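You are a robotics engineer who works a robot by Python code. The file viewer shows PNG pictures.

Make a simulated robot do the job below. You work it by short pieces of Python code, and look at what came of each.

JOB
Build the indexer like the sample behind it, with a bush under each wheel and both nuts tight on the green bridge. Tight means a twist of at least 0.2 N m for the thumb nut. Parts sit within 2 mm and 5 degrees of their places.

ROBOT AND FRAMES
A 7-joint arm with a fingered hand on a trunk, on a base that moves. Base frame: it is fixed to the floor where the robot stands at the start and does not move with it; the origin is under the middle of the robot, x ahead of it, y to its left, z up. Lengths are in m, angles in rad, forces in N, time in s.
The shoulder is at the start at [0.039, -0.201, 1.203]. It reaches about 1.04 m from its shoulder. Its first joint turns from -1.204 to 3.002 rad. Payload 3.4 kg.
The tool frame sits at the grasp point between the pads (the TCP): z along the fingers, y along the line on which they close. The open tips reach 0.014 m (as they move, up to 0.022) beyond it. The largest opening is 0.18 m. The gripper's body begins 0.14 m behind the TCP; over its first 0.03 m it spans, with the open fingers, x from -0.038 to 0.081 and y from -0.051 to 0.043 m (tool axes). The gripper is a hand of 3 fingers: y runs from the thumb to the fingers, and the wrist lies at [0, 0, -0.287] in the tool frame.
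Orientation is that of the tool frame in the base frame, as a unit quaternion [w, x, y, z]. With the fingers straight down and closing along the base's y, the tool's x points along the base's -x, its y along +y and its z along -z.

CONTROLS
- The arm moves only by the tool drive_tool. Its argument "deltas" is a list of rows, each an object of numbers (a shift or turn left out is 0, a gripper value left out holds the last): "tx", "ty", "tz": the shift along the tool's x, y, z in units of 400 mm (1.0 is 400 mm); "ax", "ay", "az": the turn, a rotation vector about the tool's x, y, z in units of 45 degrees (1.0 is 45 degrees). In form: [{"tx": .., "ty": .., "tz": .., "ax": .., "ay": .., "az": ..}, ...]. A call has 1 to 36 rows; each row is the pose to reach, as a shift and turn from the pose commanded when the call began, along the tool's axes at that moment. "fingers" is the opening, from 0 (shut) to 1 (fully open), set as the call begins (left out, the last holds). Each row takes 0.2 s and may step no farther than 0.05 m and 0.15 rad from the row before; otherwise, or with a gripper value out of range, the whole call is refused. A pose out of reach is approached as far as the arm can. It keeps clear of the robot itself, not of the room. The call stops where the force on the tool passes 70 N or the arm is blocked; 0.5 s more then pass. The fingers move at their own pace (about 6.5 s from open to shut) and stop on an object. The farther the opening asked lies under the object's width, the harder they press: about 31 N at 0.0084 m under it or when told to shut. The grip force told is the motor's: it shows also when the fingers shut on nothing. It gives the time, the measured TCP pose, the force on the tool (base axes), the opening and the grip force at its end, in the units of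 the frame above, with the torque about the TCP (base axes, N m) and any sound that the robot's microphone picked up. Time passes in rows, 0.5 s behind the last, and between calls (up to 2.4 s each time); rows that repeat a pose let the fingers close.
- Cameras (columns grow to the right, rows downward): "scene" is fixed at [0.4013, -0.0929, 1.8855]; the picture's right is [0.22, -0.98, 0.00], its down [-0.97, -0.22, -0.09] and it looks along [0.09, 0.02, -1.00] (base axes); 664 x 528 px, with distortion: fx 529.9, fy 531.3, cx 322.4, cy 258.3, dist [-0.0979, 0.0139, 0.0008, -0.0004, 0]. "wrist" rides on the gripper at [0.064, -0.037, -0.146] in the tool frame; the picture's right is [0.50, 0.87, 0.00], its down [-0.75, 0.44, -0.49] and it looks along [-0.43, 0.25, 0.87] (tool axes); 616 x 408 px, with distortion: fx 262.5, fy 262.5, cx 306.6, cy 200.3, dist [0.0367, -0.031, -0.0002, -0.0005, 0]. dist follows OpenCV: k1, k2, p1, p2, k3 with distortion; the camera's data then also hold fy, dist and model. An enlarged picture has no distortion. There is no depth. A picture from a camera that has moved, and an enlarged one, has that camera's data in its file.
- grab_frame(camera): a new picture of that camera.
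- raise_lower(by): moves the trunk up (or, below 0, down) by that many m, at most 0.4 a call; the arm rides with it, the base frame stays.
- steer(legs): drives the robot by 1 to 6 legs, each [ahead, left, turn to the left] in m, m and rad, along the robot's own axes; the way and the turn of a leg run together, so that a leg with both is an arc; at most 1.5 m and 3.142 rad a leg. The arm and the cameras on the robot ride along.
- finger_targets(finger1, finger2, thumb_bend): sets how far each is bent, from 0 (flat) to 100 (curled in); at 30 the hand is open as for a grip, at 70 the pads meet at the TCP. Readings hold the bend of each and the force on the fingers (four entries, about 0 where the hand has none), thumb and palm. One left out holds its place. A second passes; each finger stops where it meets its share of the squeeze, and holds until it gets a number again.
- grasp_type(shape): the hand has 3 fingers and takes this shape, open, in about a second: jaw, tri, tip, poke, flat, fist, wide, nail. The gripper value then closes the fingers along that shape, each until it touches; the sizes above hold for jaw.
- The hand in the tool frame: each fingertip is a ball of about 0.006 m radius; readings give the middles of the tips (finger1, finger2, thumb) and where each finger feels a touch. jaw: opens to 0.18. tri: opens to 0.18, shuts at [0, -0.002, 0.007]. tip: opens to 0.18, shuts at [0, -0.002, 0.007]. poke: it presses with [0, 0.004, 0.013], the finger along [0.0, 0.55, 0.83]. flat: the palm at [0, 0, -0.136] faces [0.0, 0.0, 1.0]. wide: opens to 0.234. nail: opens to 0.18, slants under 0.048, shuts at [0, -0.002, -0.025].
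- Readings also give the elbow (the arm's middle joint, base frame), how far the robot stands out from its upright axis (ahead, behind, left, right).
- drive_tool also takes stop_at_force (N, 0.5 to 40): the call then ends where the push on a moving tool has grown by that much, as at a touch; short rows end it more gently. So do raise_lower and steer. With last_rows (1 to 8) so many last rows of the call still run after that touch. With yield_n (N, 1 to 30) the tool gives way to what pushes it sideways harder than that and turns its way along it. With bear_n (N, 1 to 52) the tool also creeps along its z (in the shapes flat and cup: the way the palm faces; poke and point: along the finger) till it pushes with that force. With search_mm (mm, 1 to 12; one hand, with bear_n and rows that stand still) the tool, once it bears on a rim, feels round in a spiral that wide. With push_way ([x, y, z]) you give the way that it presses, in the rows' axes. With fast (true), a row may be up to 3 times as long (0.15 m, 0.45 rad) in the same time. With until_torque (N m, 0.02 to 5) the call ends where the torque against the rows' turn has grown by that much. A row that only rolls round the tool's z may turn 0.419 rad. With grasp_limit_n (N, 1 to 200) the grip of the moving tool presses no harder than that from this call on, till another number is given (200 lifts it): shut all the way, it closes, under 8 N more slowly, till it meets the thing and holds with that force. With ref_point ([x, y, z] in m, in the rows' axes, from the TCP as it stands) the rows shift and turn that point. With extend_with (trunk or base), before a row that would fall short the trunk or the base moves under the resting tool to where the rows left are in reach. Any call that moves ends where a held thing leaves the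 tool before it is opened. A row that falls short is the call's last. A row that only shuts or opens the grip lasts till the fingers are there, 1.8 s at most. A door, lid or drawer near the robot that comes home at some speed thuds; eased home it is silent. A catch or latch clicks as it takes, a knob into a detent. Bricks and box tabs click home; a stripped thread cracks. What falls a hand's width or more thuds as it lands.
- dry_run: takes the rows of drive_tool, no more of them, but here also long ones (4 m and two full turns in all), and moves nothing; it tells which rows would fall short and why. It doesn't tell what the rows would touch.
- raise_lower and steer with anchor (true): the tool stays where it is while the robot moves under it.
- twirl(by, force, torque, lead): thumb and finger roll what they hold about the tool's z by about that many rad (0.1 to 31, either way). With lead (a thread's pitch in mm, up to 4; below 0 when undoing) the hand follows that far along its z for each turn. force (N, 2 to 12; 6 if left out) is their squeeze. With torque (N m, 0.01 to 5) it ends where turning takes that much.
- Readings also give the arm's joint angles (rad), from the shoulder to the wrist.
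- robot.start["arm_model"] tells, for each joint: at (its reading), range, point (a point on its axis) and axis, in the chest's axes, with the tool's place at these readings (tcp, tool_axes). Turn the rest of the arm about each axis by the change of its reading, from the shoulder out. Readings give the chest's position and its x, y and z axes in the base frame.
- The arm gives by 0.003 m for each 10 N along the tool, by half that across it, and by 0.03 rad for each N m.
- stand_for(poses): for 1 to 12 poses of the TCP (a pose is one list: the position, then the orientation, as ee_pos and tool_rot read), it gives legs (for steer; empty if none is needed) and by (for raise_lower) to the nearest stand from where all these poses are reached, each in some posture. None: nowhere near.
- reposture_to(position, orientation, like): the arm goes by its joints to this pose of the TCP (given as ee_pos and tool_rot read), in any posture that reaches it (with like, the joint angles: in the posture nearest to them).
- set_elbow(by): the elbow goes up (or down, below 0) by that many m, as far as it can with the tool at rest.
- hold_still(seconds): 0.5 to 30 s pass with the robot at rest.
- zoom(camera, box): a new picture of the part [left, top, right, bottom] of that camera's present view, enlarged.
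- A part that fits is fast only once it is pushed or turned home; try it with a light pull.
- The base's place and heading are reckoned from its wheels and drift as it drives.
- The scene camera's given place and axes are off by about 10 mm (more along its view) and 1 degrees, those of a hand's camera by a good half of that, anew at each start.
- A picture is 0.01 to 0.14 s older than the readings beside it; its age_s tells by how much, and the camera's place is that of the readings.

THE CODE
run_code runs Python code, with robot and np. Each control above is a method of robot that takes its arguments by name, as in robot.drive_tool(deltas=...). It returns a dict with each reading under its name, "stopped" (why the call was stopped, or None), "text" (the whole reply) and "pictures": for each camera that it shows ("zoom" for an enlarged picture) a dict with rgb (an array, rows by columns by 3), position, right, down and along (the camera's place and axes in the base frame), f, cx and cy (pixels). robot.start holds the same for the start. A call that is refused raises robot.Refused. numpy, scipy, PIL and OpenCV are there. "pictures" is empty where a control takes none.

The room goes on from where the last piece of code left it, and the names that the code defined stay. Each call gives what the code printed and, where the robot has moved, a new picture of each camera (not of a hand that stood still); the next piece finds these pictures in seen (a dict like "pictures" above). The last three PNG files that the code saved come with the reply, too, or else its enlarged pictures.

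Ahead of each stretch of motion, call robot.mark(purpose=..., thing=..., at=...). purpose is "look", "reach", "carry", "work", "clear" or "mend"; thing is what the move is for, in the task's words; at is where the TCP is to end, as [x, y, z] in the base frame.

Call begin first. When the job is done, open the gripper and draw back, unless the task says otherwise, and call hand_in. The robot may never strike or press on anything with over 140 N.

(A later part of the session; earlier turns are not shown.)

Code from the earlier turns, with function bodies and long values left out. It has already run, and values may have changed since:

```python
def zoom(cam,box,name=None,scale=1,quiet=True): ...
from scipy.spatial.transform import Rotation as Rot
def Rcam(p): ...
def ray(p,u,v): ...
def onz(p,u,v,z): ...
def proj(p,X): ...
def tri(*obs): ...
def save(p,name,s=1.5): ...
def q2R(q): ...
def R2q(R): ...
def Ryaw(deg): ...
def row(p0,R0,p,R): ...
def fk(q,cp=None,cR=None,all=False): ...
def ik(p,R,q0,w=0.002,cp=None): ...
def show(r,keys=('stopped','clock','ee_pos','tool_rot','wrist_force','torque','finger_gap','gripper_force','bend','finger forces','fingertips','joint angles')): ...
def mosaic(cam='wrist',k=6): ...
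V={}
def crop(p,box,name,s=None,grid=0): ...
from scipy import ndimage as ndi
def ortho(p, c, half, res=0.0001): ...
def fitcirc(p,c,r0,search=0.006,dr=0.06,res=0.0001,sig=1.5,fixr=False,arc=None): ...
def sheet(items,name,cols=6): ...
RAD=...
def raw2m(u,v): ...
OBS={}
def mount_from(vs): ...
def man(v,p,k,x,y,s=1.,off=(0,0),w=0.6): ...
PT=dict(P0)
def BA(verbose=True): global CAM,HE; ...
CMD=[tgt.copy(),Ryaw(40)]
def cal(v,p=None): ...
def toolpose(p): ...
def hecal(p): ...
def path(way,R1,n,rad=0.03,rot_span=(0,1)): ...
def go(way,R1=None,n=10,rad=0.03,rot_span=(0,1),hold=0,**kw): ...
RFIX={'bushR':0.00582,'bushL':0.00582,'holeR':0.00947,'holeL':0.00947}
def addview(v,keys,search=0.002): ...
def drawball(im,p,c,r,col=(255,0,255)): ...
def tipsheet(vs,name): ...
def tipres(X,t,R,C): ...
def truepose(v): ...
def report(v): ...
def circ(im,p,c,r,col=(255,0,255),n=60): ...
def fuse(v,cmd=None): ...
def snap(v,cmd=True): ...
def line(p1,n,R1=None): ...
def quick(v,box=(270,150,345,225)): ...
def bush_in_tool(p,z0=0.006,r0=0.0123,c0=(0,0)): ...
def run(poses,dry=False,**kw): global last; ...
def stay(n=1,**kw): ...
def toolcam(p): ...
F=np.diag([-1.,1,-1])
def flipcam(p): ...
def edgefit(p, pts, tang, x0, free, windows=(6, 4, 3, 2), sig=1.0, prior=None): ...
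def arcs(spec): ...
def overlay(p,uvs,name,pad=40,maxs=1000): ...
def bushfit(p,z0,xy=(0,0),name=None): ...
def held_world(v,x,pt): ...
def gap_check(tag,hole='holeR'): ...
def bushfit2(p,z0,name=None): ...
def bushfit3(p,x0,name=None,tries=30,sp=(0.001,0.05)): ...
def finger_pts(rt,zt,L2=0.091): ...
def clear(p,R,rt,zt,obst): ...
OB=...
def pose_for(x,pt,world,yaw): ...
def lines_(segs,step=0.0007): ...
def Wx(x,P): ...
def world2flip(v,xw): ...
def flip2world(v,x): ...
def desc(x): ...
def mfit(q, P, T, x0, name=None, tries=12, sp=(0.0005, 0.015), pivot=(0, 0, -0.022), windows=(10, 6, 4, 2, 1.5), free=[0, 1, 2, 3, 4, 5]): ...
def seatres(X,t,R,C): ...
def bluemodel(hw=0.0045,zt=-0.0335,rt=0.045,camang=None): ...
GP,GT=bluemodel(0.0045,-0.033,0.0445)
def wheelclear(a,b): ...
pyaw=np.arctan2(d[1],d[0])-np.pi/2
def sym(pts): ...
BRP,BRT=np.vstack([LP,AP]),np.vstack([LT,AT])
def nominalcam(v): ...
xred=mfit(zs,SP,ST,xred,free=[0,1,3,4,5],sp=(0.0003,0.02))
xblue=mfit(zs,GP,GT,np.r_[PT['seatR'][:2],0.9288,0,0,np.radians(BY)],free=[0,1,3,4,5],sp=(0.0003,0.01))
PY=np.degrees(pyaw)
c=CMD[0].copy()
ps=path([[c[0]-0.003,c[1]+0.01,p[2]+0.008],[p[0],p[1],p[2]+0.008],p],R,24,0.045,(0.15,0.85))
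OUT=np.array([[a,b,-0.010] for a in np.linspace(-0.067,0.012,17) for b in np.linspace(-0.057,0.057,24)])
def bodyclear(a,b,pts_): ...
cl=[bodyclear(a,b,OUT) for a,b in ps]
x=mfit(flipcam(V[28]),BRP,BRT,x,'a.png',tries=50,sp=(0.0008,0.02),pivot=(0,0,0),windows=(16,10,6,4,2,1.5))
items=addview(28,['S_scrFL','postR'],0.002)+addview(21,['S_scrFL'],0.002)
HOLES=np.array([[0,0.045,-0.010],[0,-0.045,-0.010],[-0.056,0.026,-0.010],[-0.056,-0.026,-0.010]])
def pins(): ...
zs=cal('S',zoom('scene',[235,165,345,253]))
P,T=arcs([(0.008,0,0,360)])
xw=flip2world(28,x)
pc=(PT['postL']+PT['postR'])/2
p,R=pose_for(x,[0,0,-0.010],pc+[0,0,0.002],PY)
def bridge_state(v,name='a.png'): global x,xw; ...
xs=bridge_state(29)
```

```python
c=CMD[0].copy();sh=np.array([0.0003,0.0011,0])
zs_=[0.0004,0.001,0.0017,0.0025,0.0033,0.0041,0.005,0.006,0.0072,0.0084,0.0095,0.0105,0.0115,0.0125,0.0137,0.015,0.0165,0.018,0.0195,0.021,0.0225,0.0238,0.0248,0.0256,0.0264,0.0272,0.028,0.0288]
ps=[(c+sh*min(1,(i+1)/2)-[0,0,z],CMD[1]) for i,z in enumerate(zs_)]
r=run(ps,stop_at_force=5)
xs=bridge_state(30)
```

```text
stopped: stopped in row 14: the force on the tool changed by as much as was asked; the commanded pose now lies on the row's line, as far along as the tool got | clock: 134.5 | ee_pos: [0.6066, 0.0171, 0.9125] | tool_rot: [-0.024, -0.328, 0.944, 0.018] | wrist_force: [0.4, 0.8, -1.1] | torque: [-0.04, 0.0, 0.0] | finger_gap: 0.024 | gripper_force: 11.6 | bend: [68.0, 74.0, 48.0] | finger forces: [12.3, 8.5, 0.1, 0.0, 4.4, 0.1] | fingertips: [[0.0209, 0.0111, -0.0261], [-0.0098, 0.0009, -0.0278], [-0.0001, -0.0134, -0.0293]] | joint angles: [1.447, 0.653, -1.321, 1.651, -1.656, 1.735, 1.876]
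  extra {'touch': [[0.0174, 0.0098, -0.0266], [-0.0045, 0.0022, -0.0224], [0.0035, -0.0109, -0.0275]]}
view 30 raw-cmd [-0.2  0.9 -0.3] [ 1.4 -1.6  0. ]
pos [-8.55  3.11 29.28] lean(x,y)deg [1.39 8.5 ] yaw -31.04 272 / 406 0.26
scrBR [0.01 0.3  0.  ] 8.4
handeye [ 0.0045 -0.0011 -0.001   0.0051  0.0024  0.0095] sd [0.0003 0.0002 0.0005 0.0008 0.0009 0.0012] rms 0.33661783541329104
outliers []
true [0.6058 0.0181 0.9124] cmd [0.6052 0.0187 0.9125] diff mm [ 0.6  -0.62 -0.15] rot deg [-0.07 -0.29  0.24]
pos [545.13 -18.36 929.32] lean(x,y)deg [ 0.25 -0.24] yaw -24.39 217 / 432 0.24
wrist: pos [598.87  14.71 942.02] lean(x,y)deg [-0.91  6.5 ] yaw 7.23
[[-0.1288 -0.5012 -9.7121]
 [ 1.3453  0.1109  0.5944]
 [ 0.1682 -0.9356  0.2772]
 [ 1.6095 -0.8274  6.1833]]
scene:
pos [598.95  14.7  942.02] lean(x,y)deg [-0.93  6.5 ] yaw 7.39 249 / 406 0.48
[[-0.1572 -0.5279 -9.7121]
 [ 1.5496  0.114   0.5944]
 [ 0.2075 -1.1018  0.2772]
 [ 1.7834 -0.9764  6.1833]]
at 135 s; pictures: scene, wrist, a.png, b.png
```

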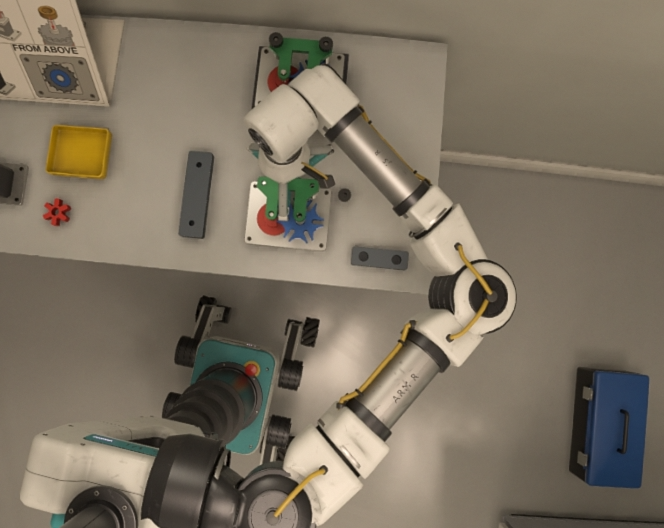

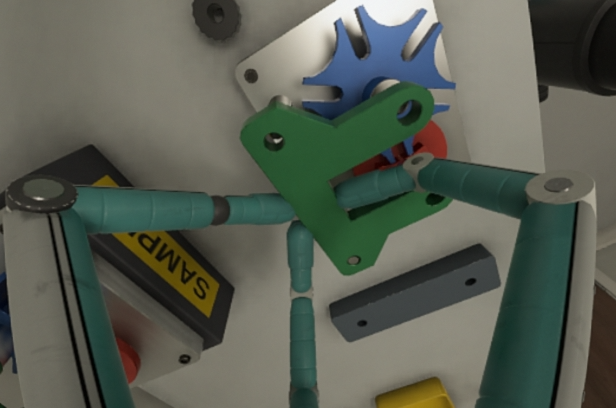

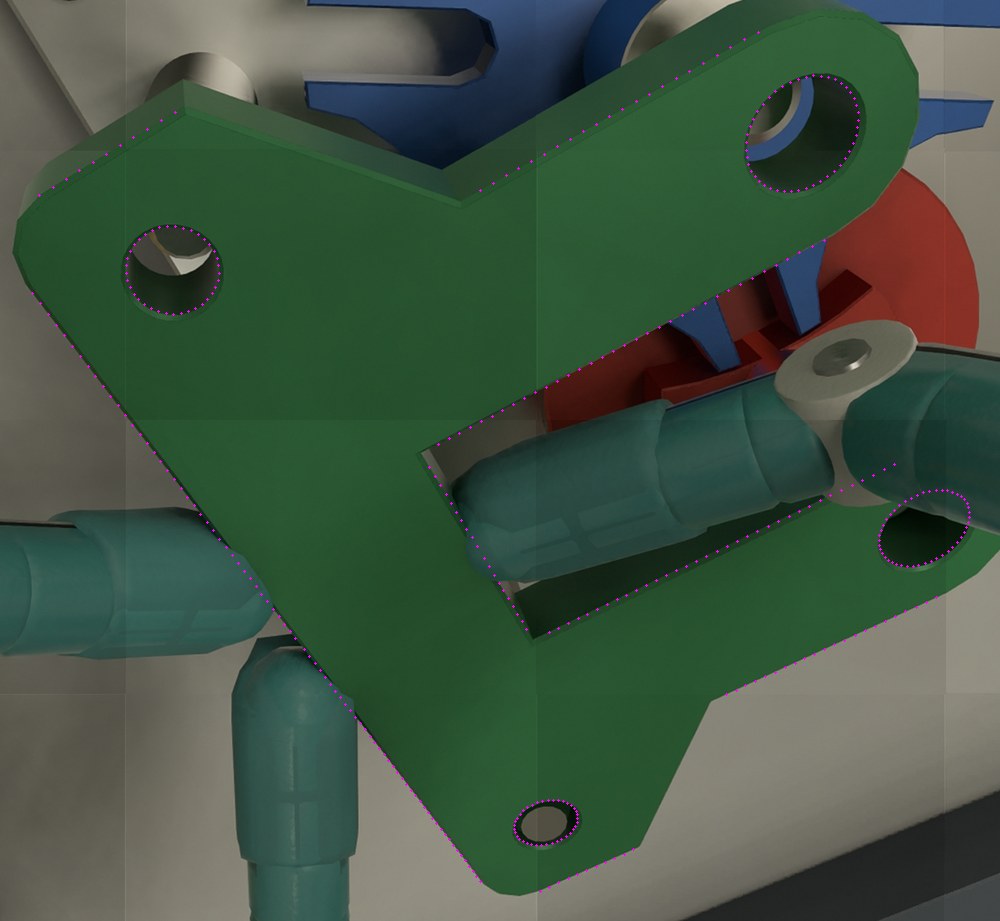

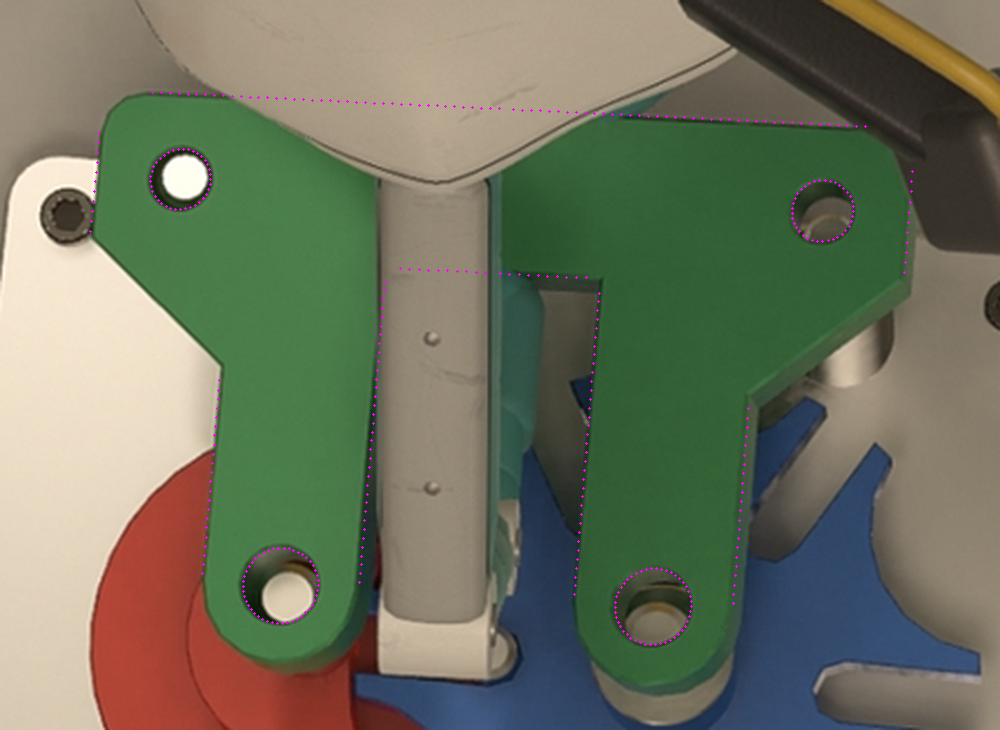

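```python
def pose_for2(x,pt,world,Rw):
    Rb=Rot.from_rotvec(x[3:]).as_matrix();Rf=Rw@Rb.T
    return np.array(world)-Rf@(Rb@np.array(pt)+x[:3]),Rf@F
Rp=Rot.from_euler('z',PY,degrees=True).as_matrix()
CMD[0],CMD[1]=truepose(30)
Rw=Rp@Rot.from_euler('x',-2.5,degrees=True).as_matrix()
p,R=pose_for2(x,HOLES[1],PT['postR']+[0,0,0.0008],Rw);print(p-CMD[0],np.degrees(Rot.from_matrix(R@CMD[1].T).as_rotvec()))
print(run(line(p,6,R),dry=True))
robot.mark(purpose='mend',thing='green bridge',at=list(p))
r=run(line(p,6,R),stop_at_force=6)
xs=bridge_state(31)
```

```text
[-0.0007  0.0015  0.0037] [ 4.0442  0.5666 -0.9794]
every row is in reach
fingertips at the last pose, as now bent (base frame): [[0.583, 0.013, 0.942], [0.614, 0.024, 0.943], [0.615, 0.006, 0.942]]
stopped: None | clock: 136.3 | ee_pos: [0.6058, 0.0189, 0.9156] | tool_rot: [-0.02, -0.318, 0.946, 0.05] | wrist_force: [1.1, 0.1, -0.9] | torque: [0.02, 0.02, -0.06] | finger_gap: 0.0237 | gripper_force: 11.8 | bend: [68.0, 74.0, 48.0] | finger forces: [12.0, 9.4, 0.0, 0.0, 3.4, 0.0] | fingertips: [[0.0212, 0.0107, -0.0247], [-0.0098, 0.0009, -0.0278], [-0.0001, -0.0134, -0.0293]] | joint angles: [1.426, 0.682, -1.293, 1.655, -1.62, 1.703, 1.869]
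  extra {'touch': [[0.0178, 0.0084, -0.0258], [-0.0053, 0.002, -0.0214], [0.0047, -0.0111, -0.0282]]}
view 31 raw-cmd [-0.8 -0.1 -1.9] [ 0.7 -0.7 -0.5]
pos [-8.86  2.89 28.76] lean(x,y)deg [-0.2   7.46] yaw -30.77 282 / 406 0.23
scrBR [ 0.51 -0.25  0.  ] 8.37
handeye [ 0.0045 -0.0011 -0.0009  0.0051  0.0024  0.0098] sd [0.0003 0.0002 0.0005 0.0008 0.0009 0.0012] rms 0.33561889927401733
outliers []
true [0.6046 0.0194 0.9148] cmd [0.6051 0.0196 0.9161] diff mm [-0.45 -0.18 -1.24] rot deg [-0.48  0.26 -0.26]
pos [545.19 -18.22 928.35] lean(x,y)deg [ 0.25 -0.24] yaw -24.41 216 / 432 0.26
wrist: pos [597.87  14.01 943.78] lean(x,y)deg [-0.64  1.16] yaw 6.18
[[-0.4236  0.1308 -3.7872]
 [-0.5061 -0.0118 -1.8702]
 [-0.5425  0.5446  3.9759]
 [-0.0099  0.213   5.0346]]
scene:
pos [597.9   14.06 943.78] lean(x,y)deg [-0.64  1.16] yaw 6.25 205 / 406 0.28
[[-0.4475  0.1734 -3.7872]
 [-0.4207  0.0427 -1.8702]
 [-0.5359  0.5218  3.9759]
 [ 0.0598  0.197   5.0346]]
at 136 s; pictures: scene, wrist, a.png, b.png
```

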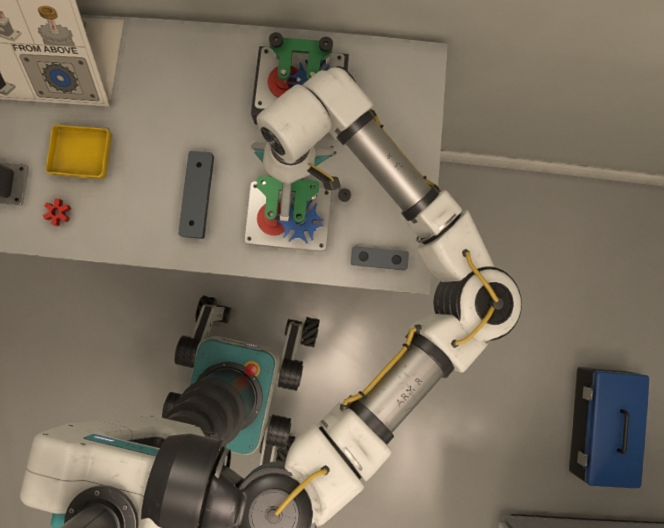

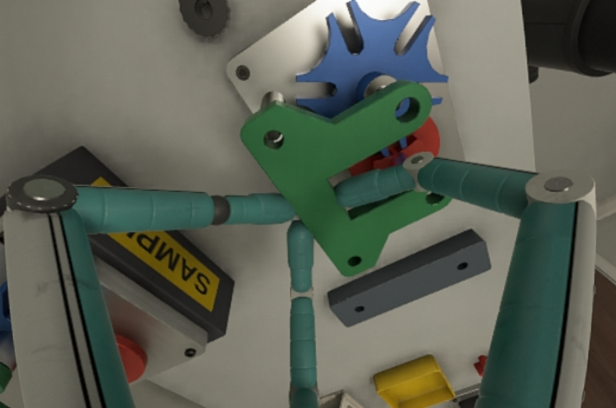

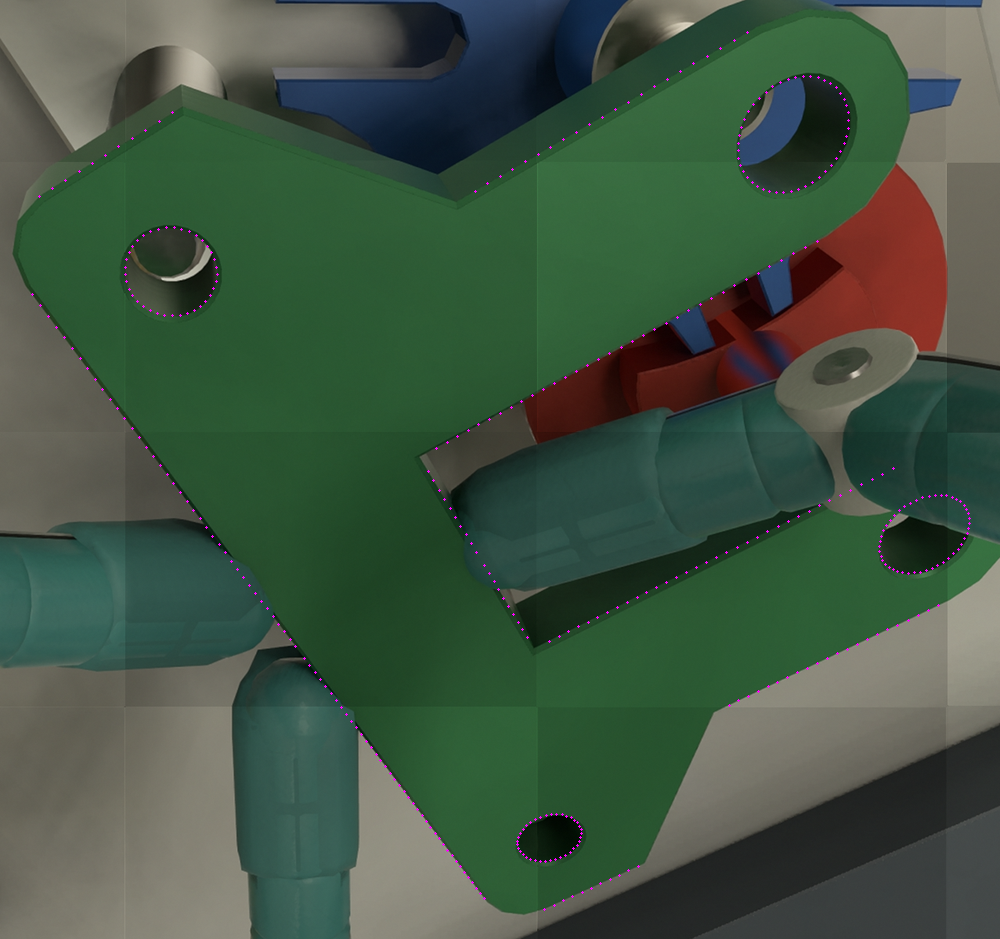

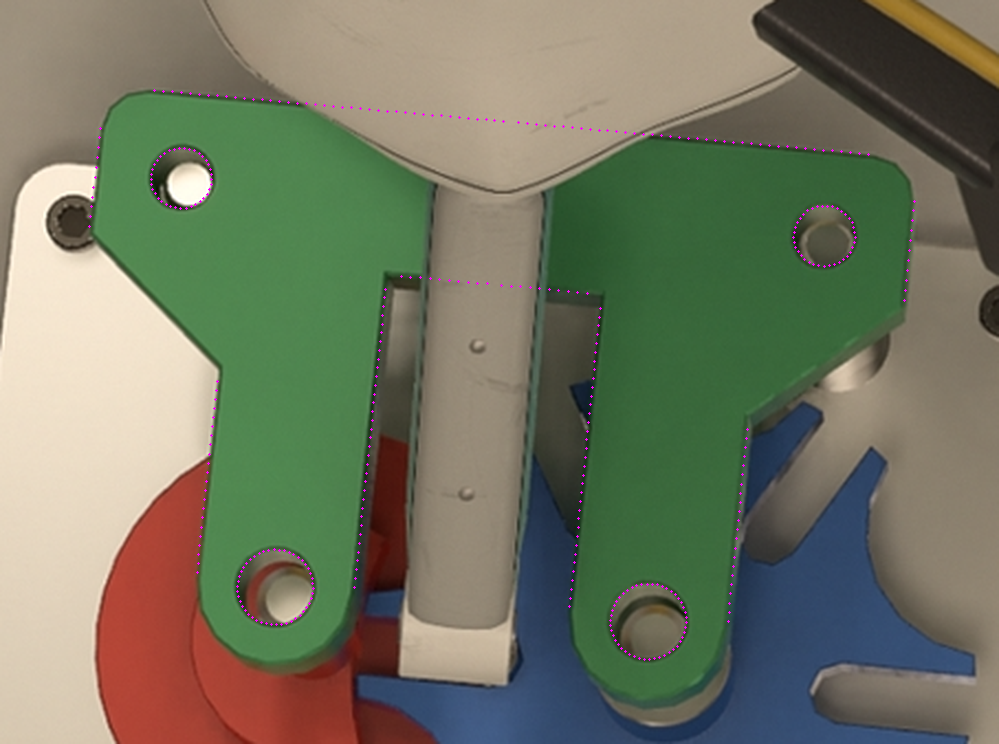

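```python
CMD[0],CMD[1]=truepose(31)
ZS=0.9135
p,R=pose_for2(x,[0,0,-0.010],[pc[0],pc[1],ZS],Rp)
robot.mark(purpose='carry',thing='green bridge',at=list(p))
ps=line(p+[0,0,0.0172],3,R)+[(p+[0,0,z],R) for z in (0.0162,0.0152,0.0142,0.0132,0.012,0.011)]
r=run(ps,stop_at_force=5)
xs=bridge_state(32)
lean=np.degrees(Rot.from_rotvec(xw[3:]).as_matrix()[:2,2])
assert r['stopped'] is None and np.abs(lean).max()<1.5
ps=[(p+[0,0,z],R) for z in (0.0095,0.008,0.0062,0.0045,0.003,0.0018,0.0008,0,-0.0008,-0.0016,-0.0024,-0.0032)]
r=run(ps,stop_at_force=6)
xs=bridge_state(33)
```

```text
stopped: None | clock: 138.4 | ee_pos: [0.6044, 0.0204, 0.9056] | tool_rot: [-0.02, -0.321, 0.945, 0.064] | wrist_force: [1.7, 0.1, 0.2] | torque: [0.08, 0.03, -0.06] | finger_gap: 0.0237 | gripper_force: 12.0 | bend: [68.0, 74.0, 48.0] | finger forces: [12.1, 10.2, 0.0, 0.0, 3.2, 0.0] | fingertips: [[0.0215, 0.0101, -0.0253], [-0.0098, 0.0009, -0.0278], [-0.0001, -0.0134, -0.0293]] | joint angles: [1.403, 0.695, -1.288, 1.649, -1.614, 1.677, 1.845]
  extra {'touch': [[0.0191, 0.0074, -0.0247], [-0.0054, 0.0024, -0.0237], [0.0037, -0.0119, -0.0278]]}
view 32 raw-cmd [-0.   0.4  0.5] [-0.4  0.6  0. ]
pos [-9.05  2.48 28.69] lean(x,y)deg [-1.51  3.52] yaw -30.85 273 / 406 0.24
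scrBR [-0.14  0.23  0.  ] 8.35
handeye [ 0.0045 -0.0011 -0.001   0.0051  0.0024  0.0097] sd [0.0003 0.0002 0.0005 0.0008 0.0009 0.0011] rms 0.33464727702317276
outliers []
true [0.6047 0.0201 0.9059] cmd [0.6048 0.0198 0.9056] diff mm [-0.12  0.3   0.28] rot deg [ 0.4  -0.18  0.24]
pos [545.25 -18.45 928.74] lean(x,y)deg [ 0.25 -0.24] yaw -24.22 232 / 432 0.3
wrist: pos [598.3   13.41 934.59] lean(x,y)deg [ 1.18 -4.33] yaw 6.53
[[ -0.5221   0.3229  -8.5271]
 [ -0.1645   0.4822 -15.5082]
 [ -0.5164   0.4752  -1.4368]
 [  0.2751   0.3174  -5.5193]]
scene:
pos [598.5   13.28 934.59] lean(x,y)deg [ 1.18 -4.33] yaw 6.46 224 / 406 0.4
[[ -0.2664   0.1946  -8.5271]
 [ -0.0212   0.3413 -15.5082]
 [ -0.2924   0.4144  -1.4368]
 [  0.4342   0.2492  -5.5193]]
Traceback (most recent call last):
  File "code70", line 10, in <module>
    assert r['stopped'] is None and np.abs(lean).max()<1.5
           ^^^^^^^^^^^^^^^^^^^^^^^^^^^^^^^^^^^^^^^^^^^^^^^
AssertionError
at 138 s; pictures: scene, wrist, a.png, b.png
```

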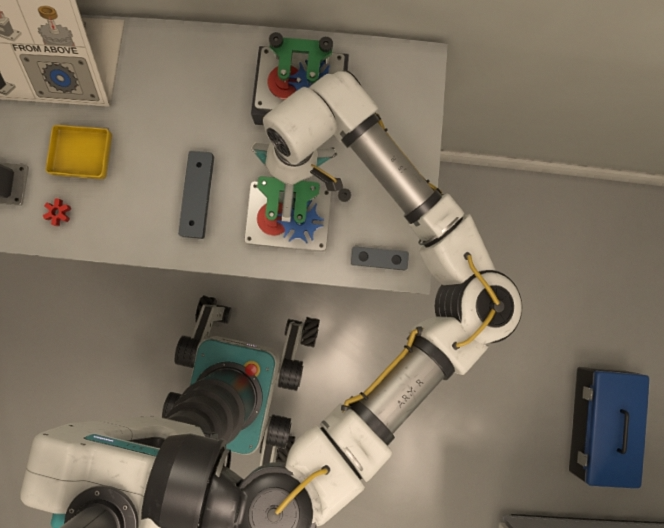

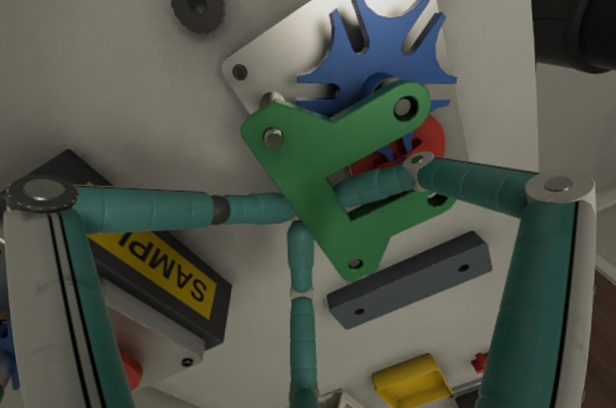

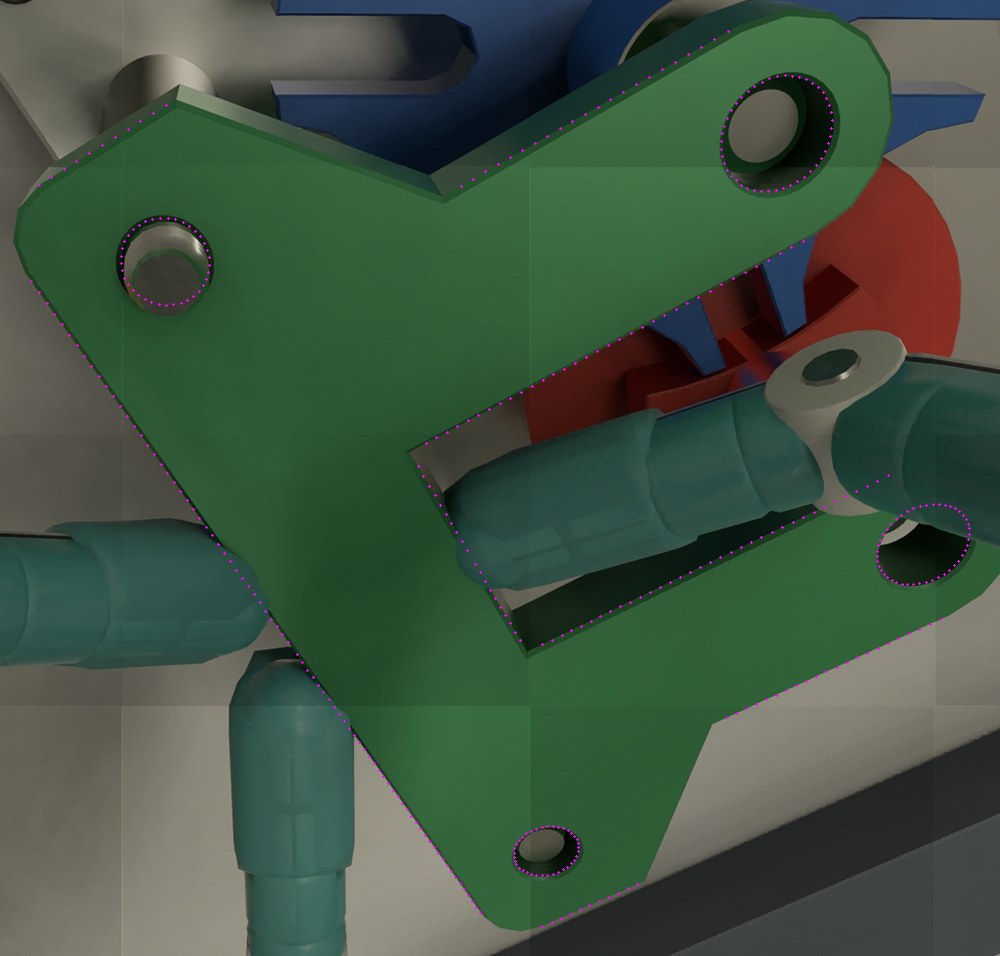

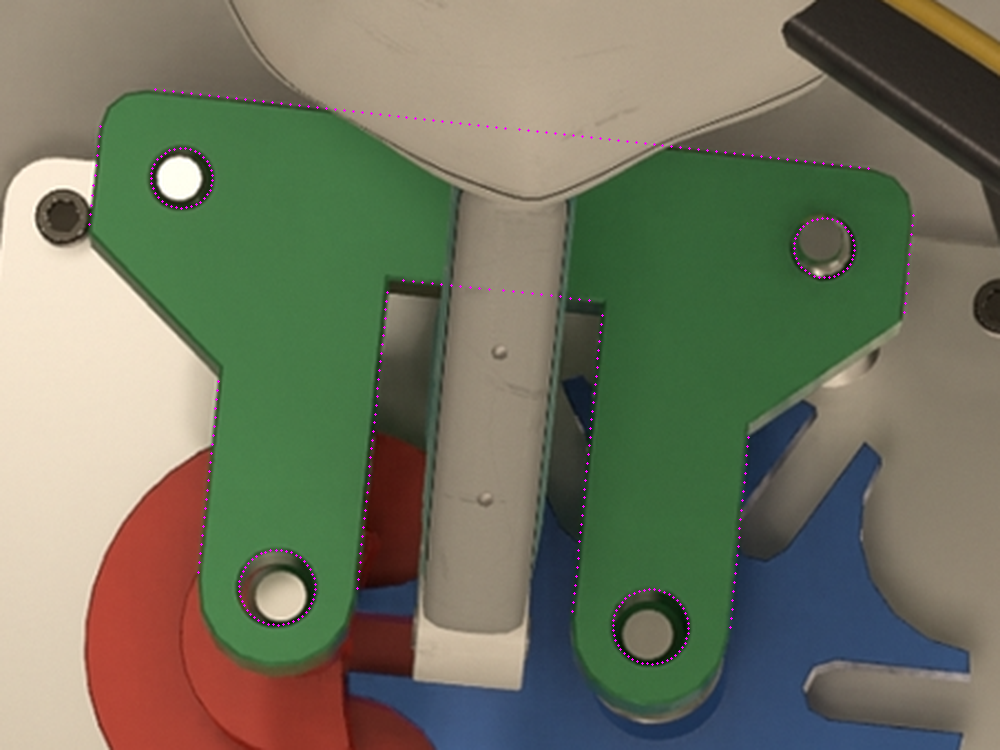

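```python
CMD[0],CMD[1]=truepose(32)
p,R=pose_for2(x,[0,0,-0.010],[pc[0]+0.0004,pc[1],ZS],Rot.from_euler('z',PY-0.3,degrees=True).as_matrix())
r=run(line(p+[0,0,0.005],7,R),stop_at_force=6)
xs=bridge_state(33)
```

```text
stopped: None | clock: 140.2 | ee_pos: [0.6064, 0.0177, 0.8988] | tool_rot: [-0.024, -0.318, 0.947, 0.026] | wrist_force: [-0.4, 0.7, -1.6] | torque: [0.05, -0.01, -0.1] | finger_gap: 0.0236 | gripper_force: 11.9 | bend: [67.0, 74.0, 48.0] | finger forces: [12.8, 9.3, 0.0, 0.0, 2.7, 0.1] | fingertips: [[0.0215, 0.0108, -0.0249], [-0.0101, 0.0028, -0.0263], [-0.0001, -0.0134, -0.0293]] | joint angles: [1.421, 0.665, -1.319, 1.653, -1.665, 1.705, 1.887]
  extra {'touch': [[0.0189, 0.0089, -0.0246], [-0.0047, 0.003, -0.0216], [0.0042, -0.0116, -0.028]]}
view 33 raw-cmd [-0.3 -0.3 -1. ] [ 0.5 -0.5 -0.7]
pos [-9.06  3.01 28.43] lean(x,y)deg [-0.39  4.78] yaw -30.25 277 / 406 0.25
scrBR [-0.01 -0.04  0.  ] 8.38
handeye [ 0.0045 -0.0011 -0.001   0.0051  0.0024  0.0097] sd [0.0003 0.0002 0.0005 0.0008 0.0009 0.0011] rms 0.3337150137976598
outliers []
true [0.606  0.0178 0.8987] cmd [0.6059 0.0182 0.8995] diff mm [ 0.14 -0.36 -0.82] rot deg [0.09 0.15 0.17]
pos [545.7  -18.72 928.97] lean(x,y)deg [ 0.25 -0.24] yaw -23.91 199 / 432 0.19
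wrist: pos [598.69  13.79 927.47] lean(x,y)deg [0.28 1.59] yaw 6.73
[[ -0.1991  -0.2334 -20.3744]
 [  0.5961  -0.2635 -17.9575]
 [ -0.082   -0.3154 -11.5165]
 [  0.9617  -0.5823 -10.169 ]]
scene:
pos [598.59  13.63 927.47] lean(x,y)deg [0.27 1.59] yaw 7.05 222 / 406 0.32
[[ -0.5456  -0.4216 -20.3744]
 [  0.7611  -0.3898 -17.9575]
 [ -0.282   -0.8089 -11.5165]
 [  1.0573  -1.04   -10.169 ]]
at 140 s; pictures: scene, wrist, a.png, b.png
```

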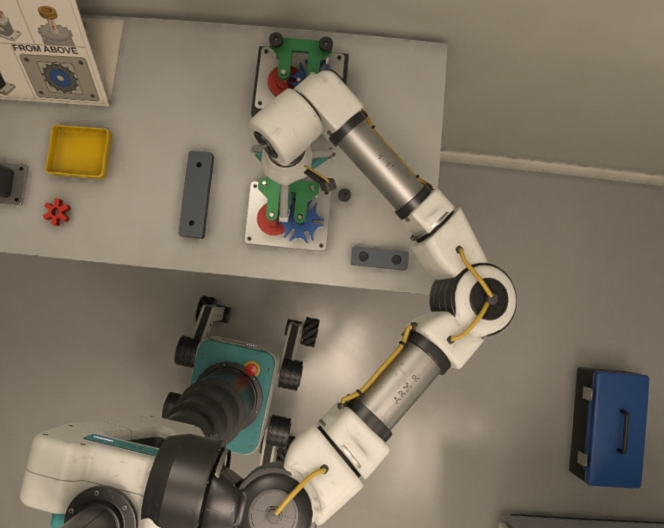

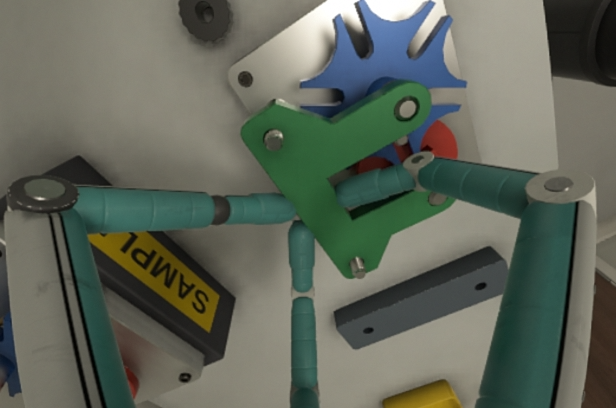

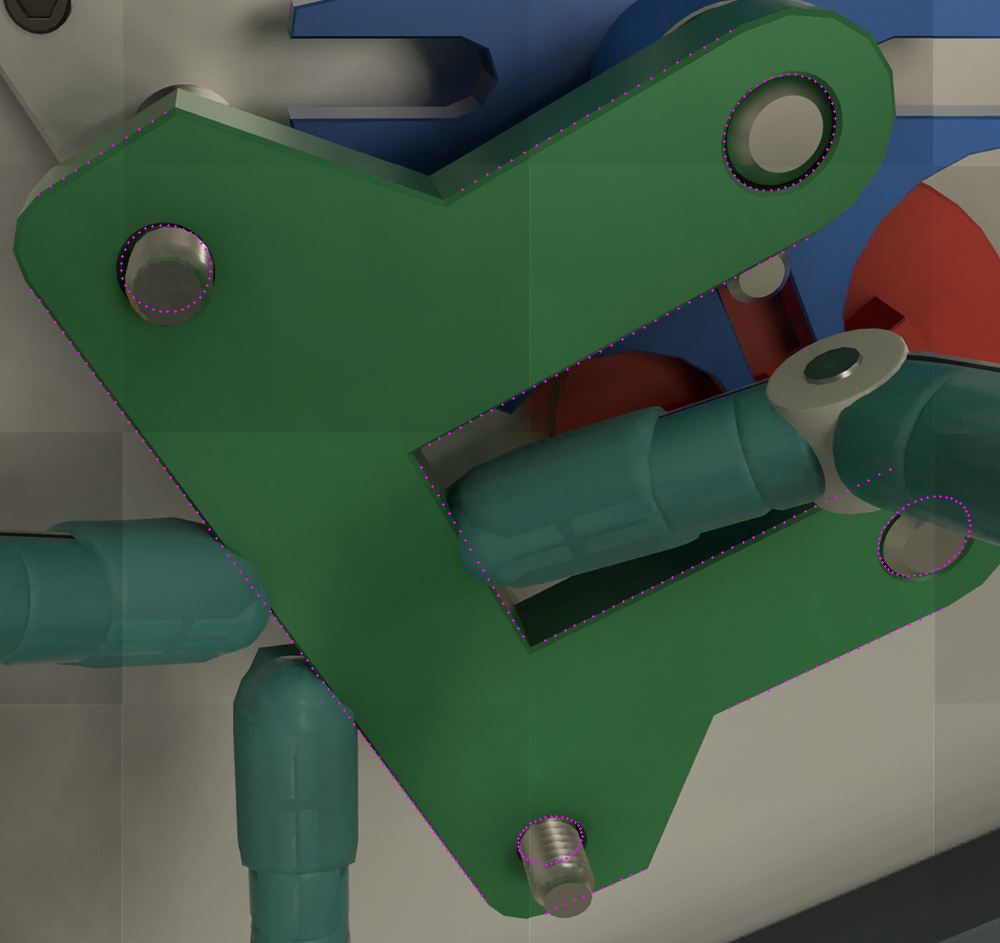

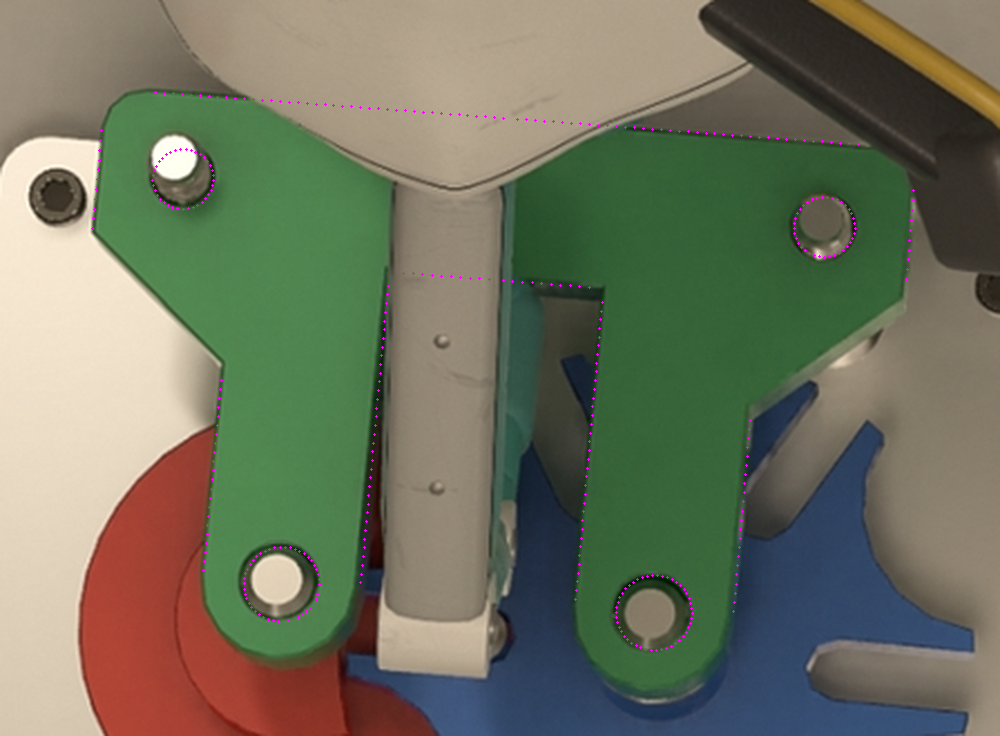

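```python
c=CMD[0].copy();R=Rot.from_euler('z',-0.7,degrees=True).as_matrix()@CMD[1]
ps=line(c-[0,0,0.0025],2,R)+[(c-[0,0,z],R) for z in (0.0037,0.0047,0.0056,0.0065,0.0074,0.0083,0.009)]
r=run(ps,stop_at_force=7)
xs=bridge_state(34)
```

```text
stopped: None | clock: 142.4 | ee_pos: [0.6067, 0.0182, 0.8945] | tool_rot: [-0.022, -0.312, 0.95, 0.024] | wrist_force: [0.6, -1.2, 4.3] | torque: [0.02, 0.01, 0.07] | finger_gap: 0.0242 | gripper_force: 12.1 | bend: [68.0, 74.0, 48.0] | finger forces: [12.5, 7.6, 0.1, 0.0, 5.6, 0.0] | fingertips: [[0.021, 0.0107, -0.0268], [-0.0093, 0.0004, -0.0285], [-0.0001, -0.0134, -0.0293]] | joint angles: [1.412, 0.663, -1.325, 1.653, -1.676, 1.7, 1.902]
  extra {'touch': [[0.0182, 0.0089, -0.0265], [-0.0041, 0.0023, -0.0228], [0.0032, -0.0124, -0.0277]]}
view 34 raw-cmd [ 1.  -0.9  3.2] [0.8 0.  4. ]
pos [-8.97  2.43 29.72] lean(x,y)deg [-1.54  3.35] yaw -30.27 264 / 406 0.25
scrBR [1.55 0.04 0.  ] 8.41
handeye [ 0.0045 -0.0011 -0.001   0.0052  0.0023  0.0098] sd [0.0003 0.0002 0.0005 0.0008 0.0009 0.0011] rms 0.33264237255578954
outliers []
true [0.6054 0.0177 0.8939] cmd [0.6059 0.0182 0.8905] diff mm [-0.48 -0.48  3.46] rot deg [-0.13 -0.09  0.07]
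pos [545.5  -18.8  929.95] lean(x,y)deg [ 0.25 -0.24] yaw -23.87 186 / 432 0.25
wrist: pos [598.38  13.43 923.98] lean(x,y)deg [-0.02 -0.02] yaw 5.89
[[  0.1613  -0.2276 -22.6314]
 [ -0.3507  -0.4226 -22.6732]
 [ -0.0467   0.466  -14.7718]
 [  0.237    0.0961 -14.8451]]
scene:
pos [598.62  12.92 923.98] lean(x,y)deg [-0.02 -0.02] yaw 5.81 218 / 406 0.34
[[  0.4643  -0.7272 -22.6314]
 [ -0.1727  -0.9351 -22.6732]
 [  0.2219   0.0415 -14.7718]
 [  0.4334  -0.3359 -14.8451]]
at 142 s; pictures: scene, wrist, a.png, b.png
```

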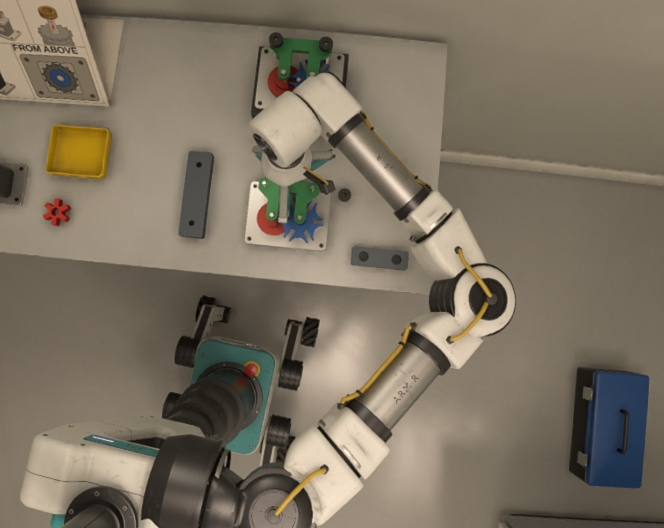

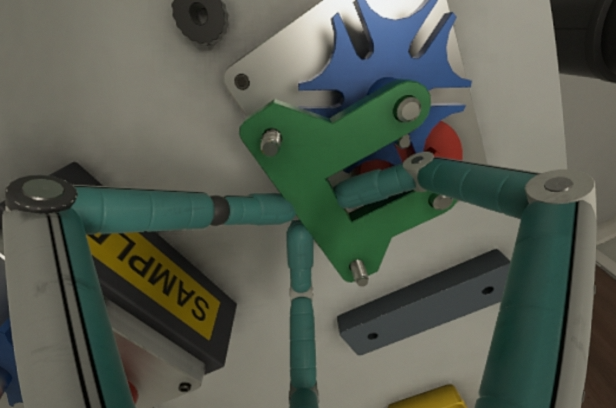

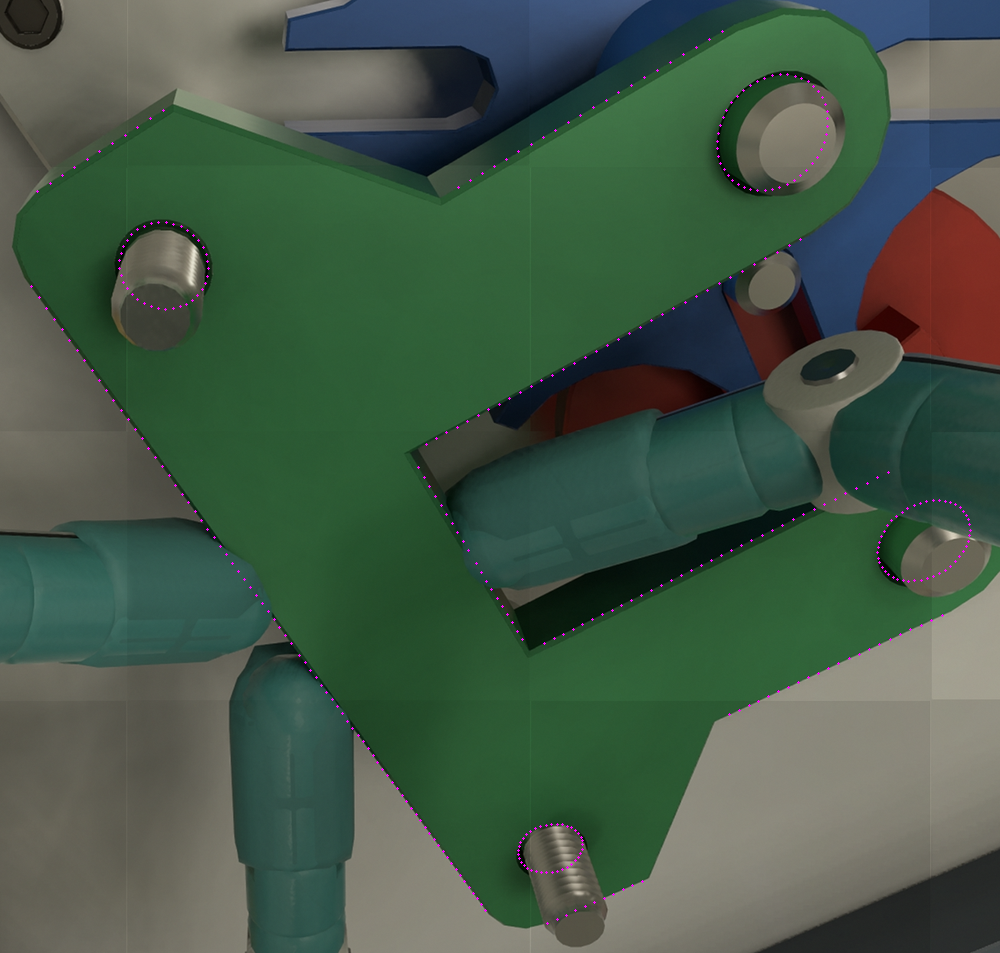

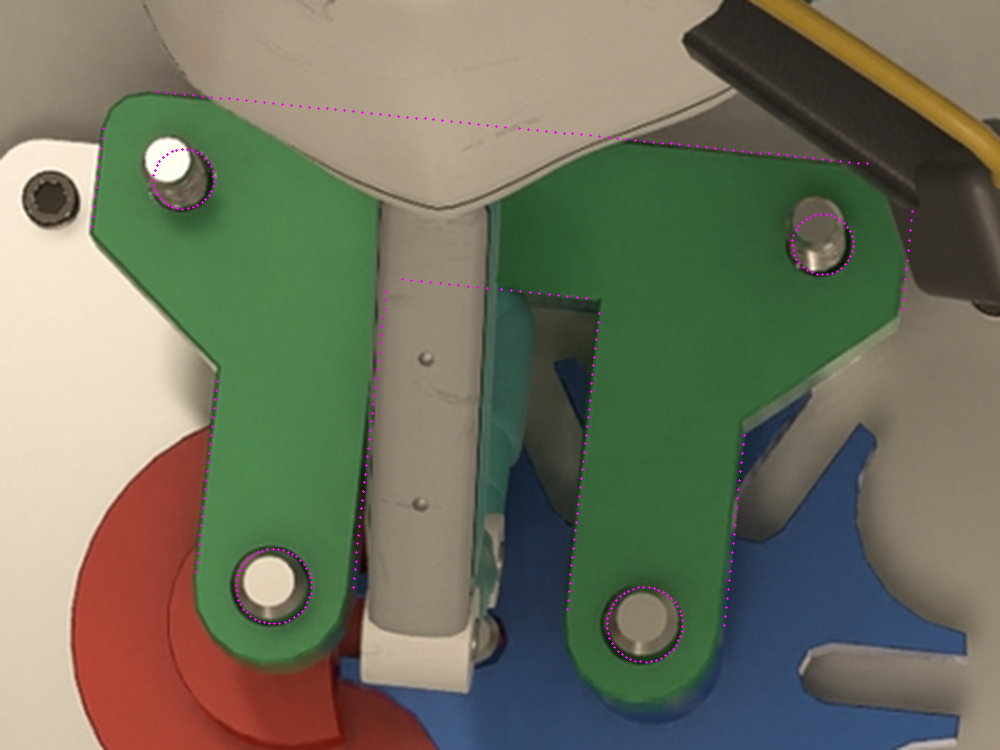

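```python
xbridge=xw.copy()
for i_,(a_,b_) in enumerate([(0.002,0.047),(0.002,-0.047),(0,-0.03),(0,0.03),(-0.02,-0.026),(-0.04,-0.026),(-0.056,-0.026),(-0.02,0.026),(-0.04,0.026),(-0.056,0.026)]): OB['br%d'%i_]=(Wx(xbridge,np.array([a_,b_,0])),0.012)
OB['bluewheel']=(PT['seatR']+[0,0,0.0147],0.046)
# thread pitch from the left stud
q=cal(34);dv=q['position']-PT['postL'];dv[2]=0;dv/=np.linalg.norm(dv)
zz=np.linspace(0.924,0.9365,500);uv=proj(q,np.c_[np.tile(PT['postL'][:2]+0.004*dv[:2],(500,1)),zz])
prof=ndi.map_coordinates(q['rgb'].astype(float).mean(2),[uv[:,1],uv[:,0]],order=1)
from scipy.signal import find_peaks
pk=find_peaks(prof,prominence=5)[0];print('ridges',zz[pk],np.diff(zz[pk])*1000)
n1=PT['nut1'];g=np.array([n1[0],n1[1],n1[2]-0.0055-0.025]);c=CMD[0].copy()
ps=path([[c[0],c[1],0.94],[g[0],g[1],0.94],g+[0,0,0.016]],Ryaw(126),24,0.025,(0.17,0.85))
print(run(ps,dry=True),[min(clear(a,b,0.029,-0.025,OB).values()) for i,(a,b) in enumerate(ps)],min(clear(g,Ryaw(126),0.029,-0.025,OB).values()))
robot.mark(purpose='clear',thing='green bridge',at=[c[0],c[1],0.93])
stay(1,fingers=0.255)
robot.mark(purpose='reach',thing='thumb nut',at=list(g))
r=run(ps)
snap(35);crop(V[35],[1440,900,2240,1600],'a.png',1.4)
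u=proj(cal(25),PT['nut1'])[0];crop(V[25],[u[0]-200,u[1]-230,u[0]+200,u[1]+130],'b.png',2)
```

```text
ridges [0.925  0.9263 0.9275 0.9288 0.9301 0.9313 0.9326 0.9338 0.9351] [1.2776 1.2275 1.2776 1.2776 1.2024 1.2776 1.2776 1.2525]
every row is in reach
fingertips at the last pose, as now bent (base frame): [[0.619, -0.115, 0.887], [0.609, -0.084, 0.89], [0.627, -0.083, 0.89]] [2, 2, 2, 5, 11, 18, 25, 28, 25, 24, 25, 20, 21, 24, 28, 25, 23, 24, 22, 17, 14, 11, 9, 8] 0
stopped: None | clock: 144.6 | ee_pos: [0.6056, 0.0169, 0.8947] | tool_rot: [-0.022, -0.311, 0.95, 0.024] | wrist_force: [-0.1, -0.5, 0.1] | torque: [-0.05, 0.02, 0.07] | finger_gap: 0.047 | gripper_force: 0.1 | bend: [64.0, 64.0, 48.0] | finger forces: [0.0, 0.1, 0.0, 0.1, 0.0, 0.0] | fingertips: [[0.0259, 0.015, -0.024], [-0.0256, 0.0148, -0.0247], [0.0004, -0.029, -0.0255]] | joint angles: [1.414, 0.665, -1.323, 1.656, -1.674, 1.7, 1.904]
  extra {'mean force': [0.45, 0.38, 0.01]}
stopped: None | clock: 149.7 | ee_pos: [0.6162, -0.0903, 0.8624] | tool_rot: [-0.001, 0.891, -0.454, -0.002] | wrist_force: [0.7, -1.6, 4.5] | torque: [0.18, 0.31, 0.03] | finger_gap: 0.0462 | gripper_force: 0.1 | bend: [64.0, 64.0, 48.0] | finger forces: [0.0, 5.1, 0.1, 0.0, 0.0, 0.0] | fingertips: [[0.0263, 0.0139, -0.0237], [-0.0253, 0.0151, -0.0244], [0.0004, -0.029, -0.0255]] | joint angles: [1.368, 0.888, -1.337, 1.698, -1.731, 1.618, 0.155]
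  extra {'touch': [None, [-0.0578, 0.0324, -0.0327], None]}
view 35 raw-cmd [-0.3 -0.5  1.8] [0.9 0.3 2.1]
a.png [1440, 900, 2240, 1600] scale 1.4
Traceback (most recent call last):
  File "code73", line 19, in <module>
    u=proj(cal(25),PT['nut1'])[0];crop(V[25],[u[0]-200,u[1]-230,u[0]+200,u[1]+130],'b.png',2)
           ~~~^^^^
  File "code17", line 5, in cal
    o,R=CAM[v]; return dict(p,position=o,right=R[:,0],down=R[:,1],along=R[:,2])
        ~~~^^^
KeyError: 25
at 150 s; pictures: scene, wrist, a.png
```

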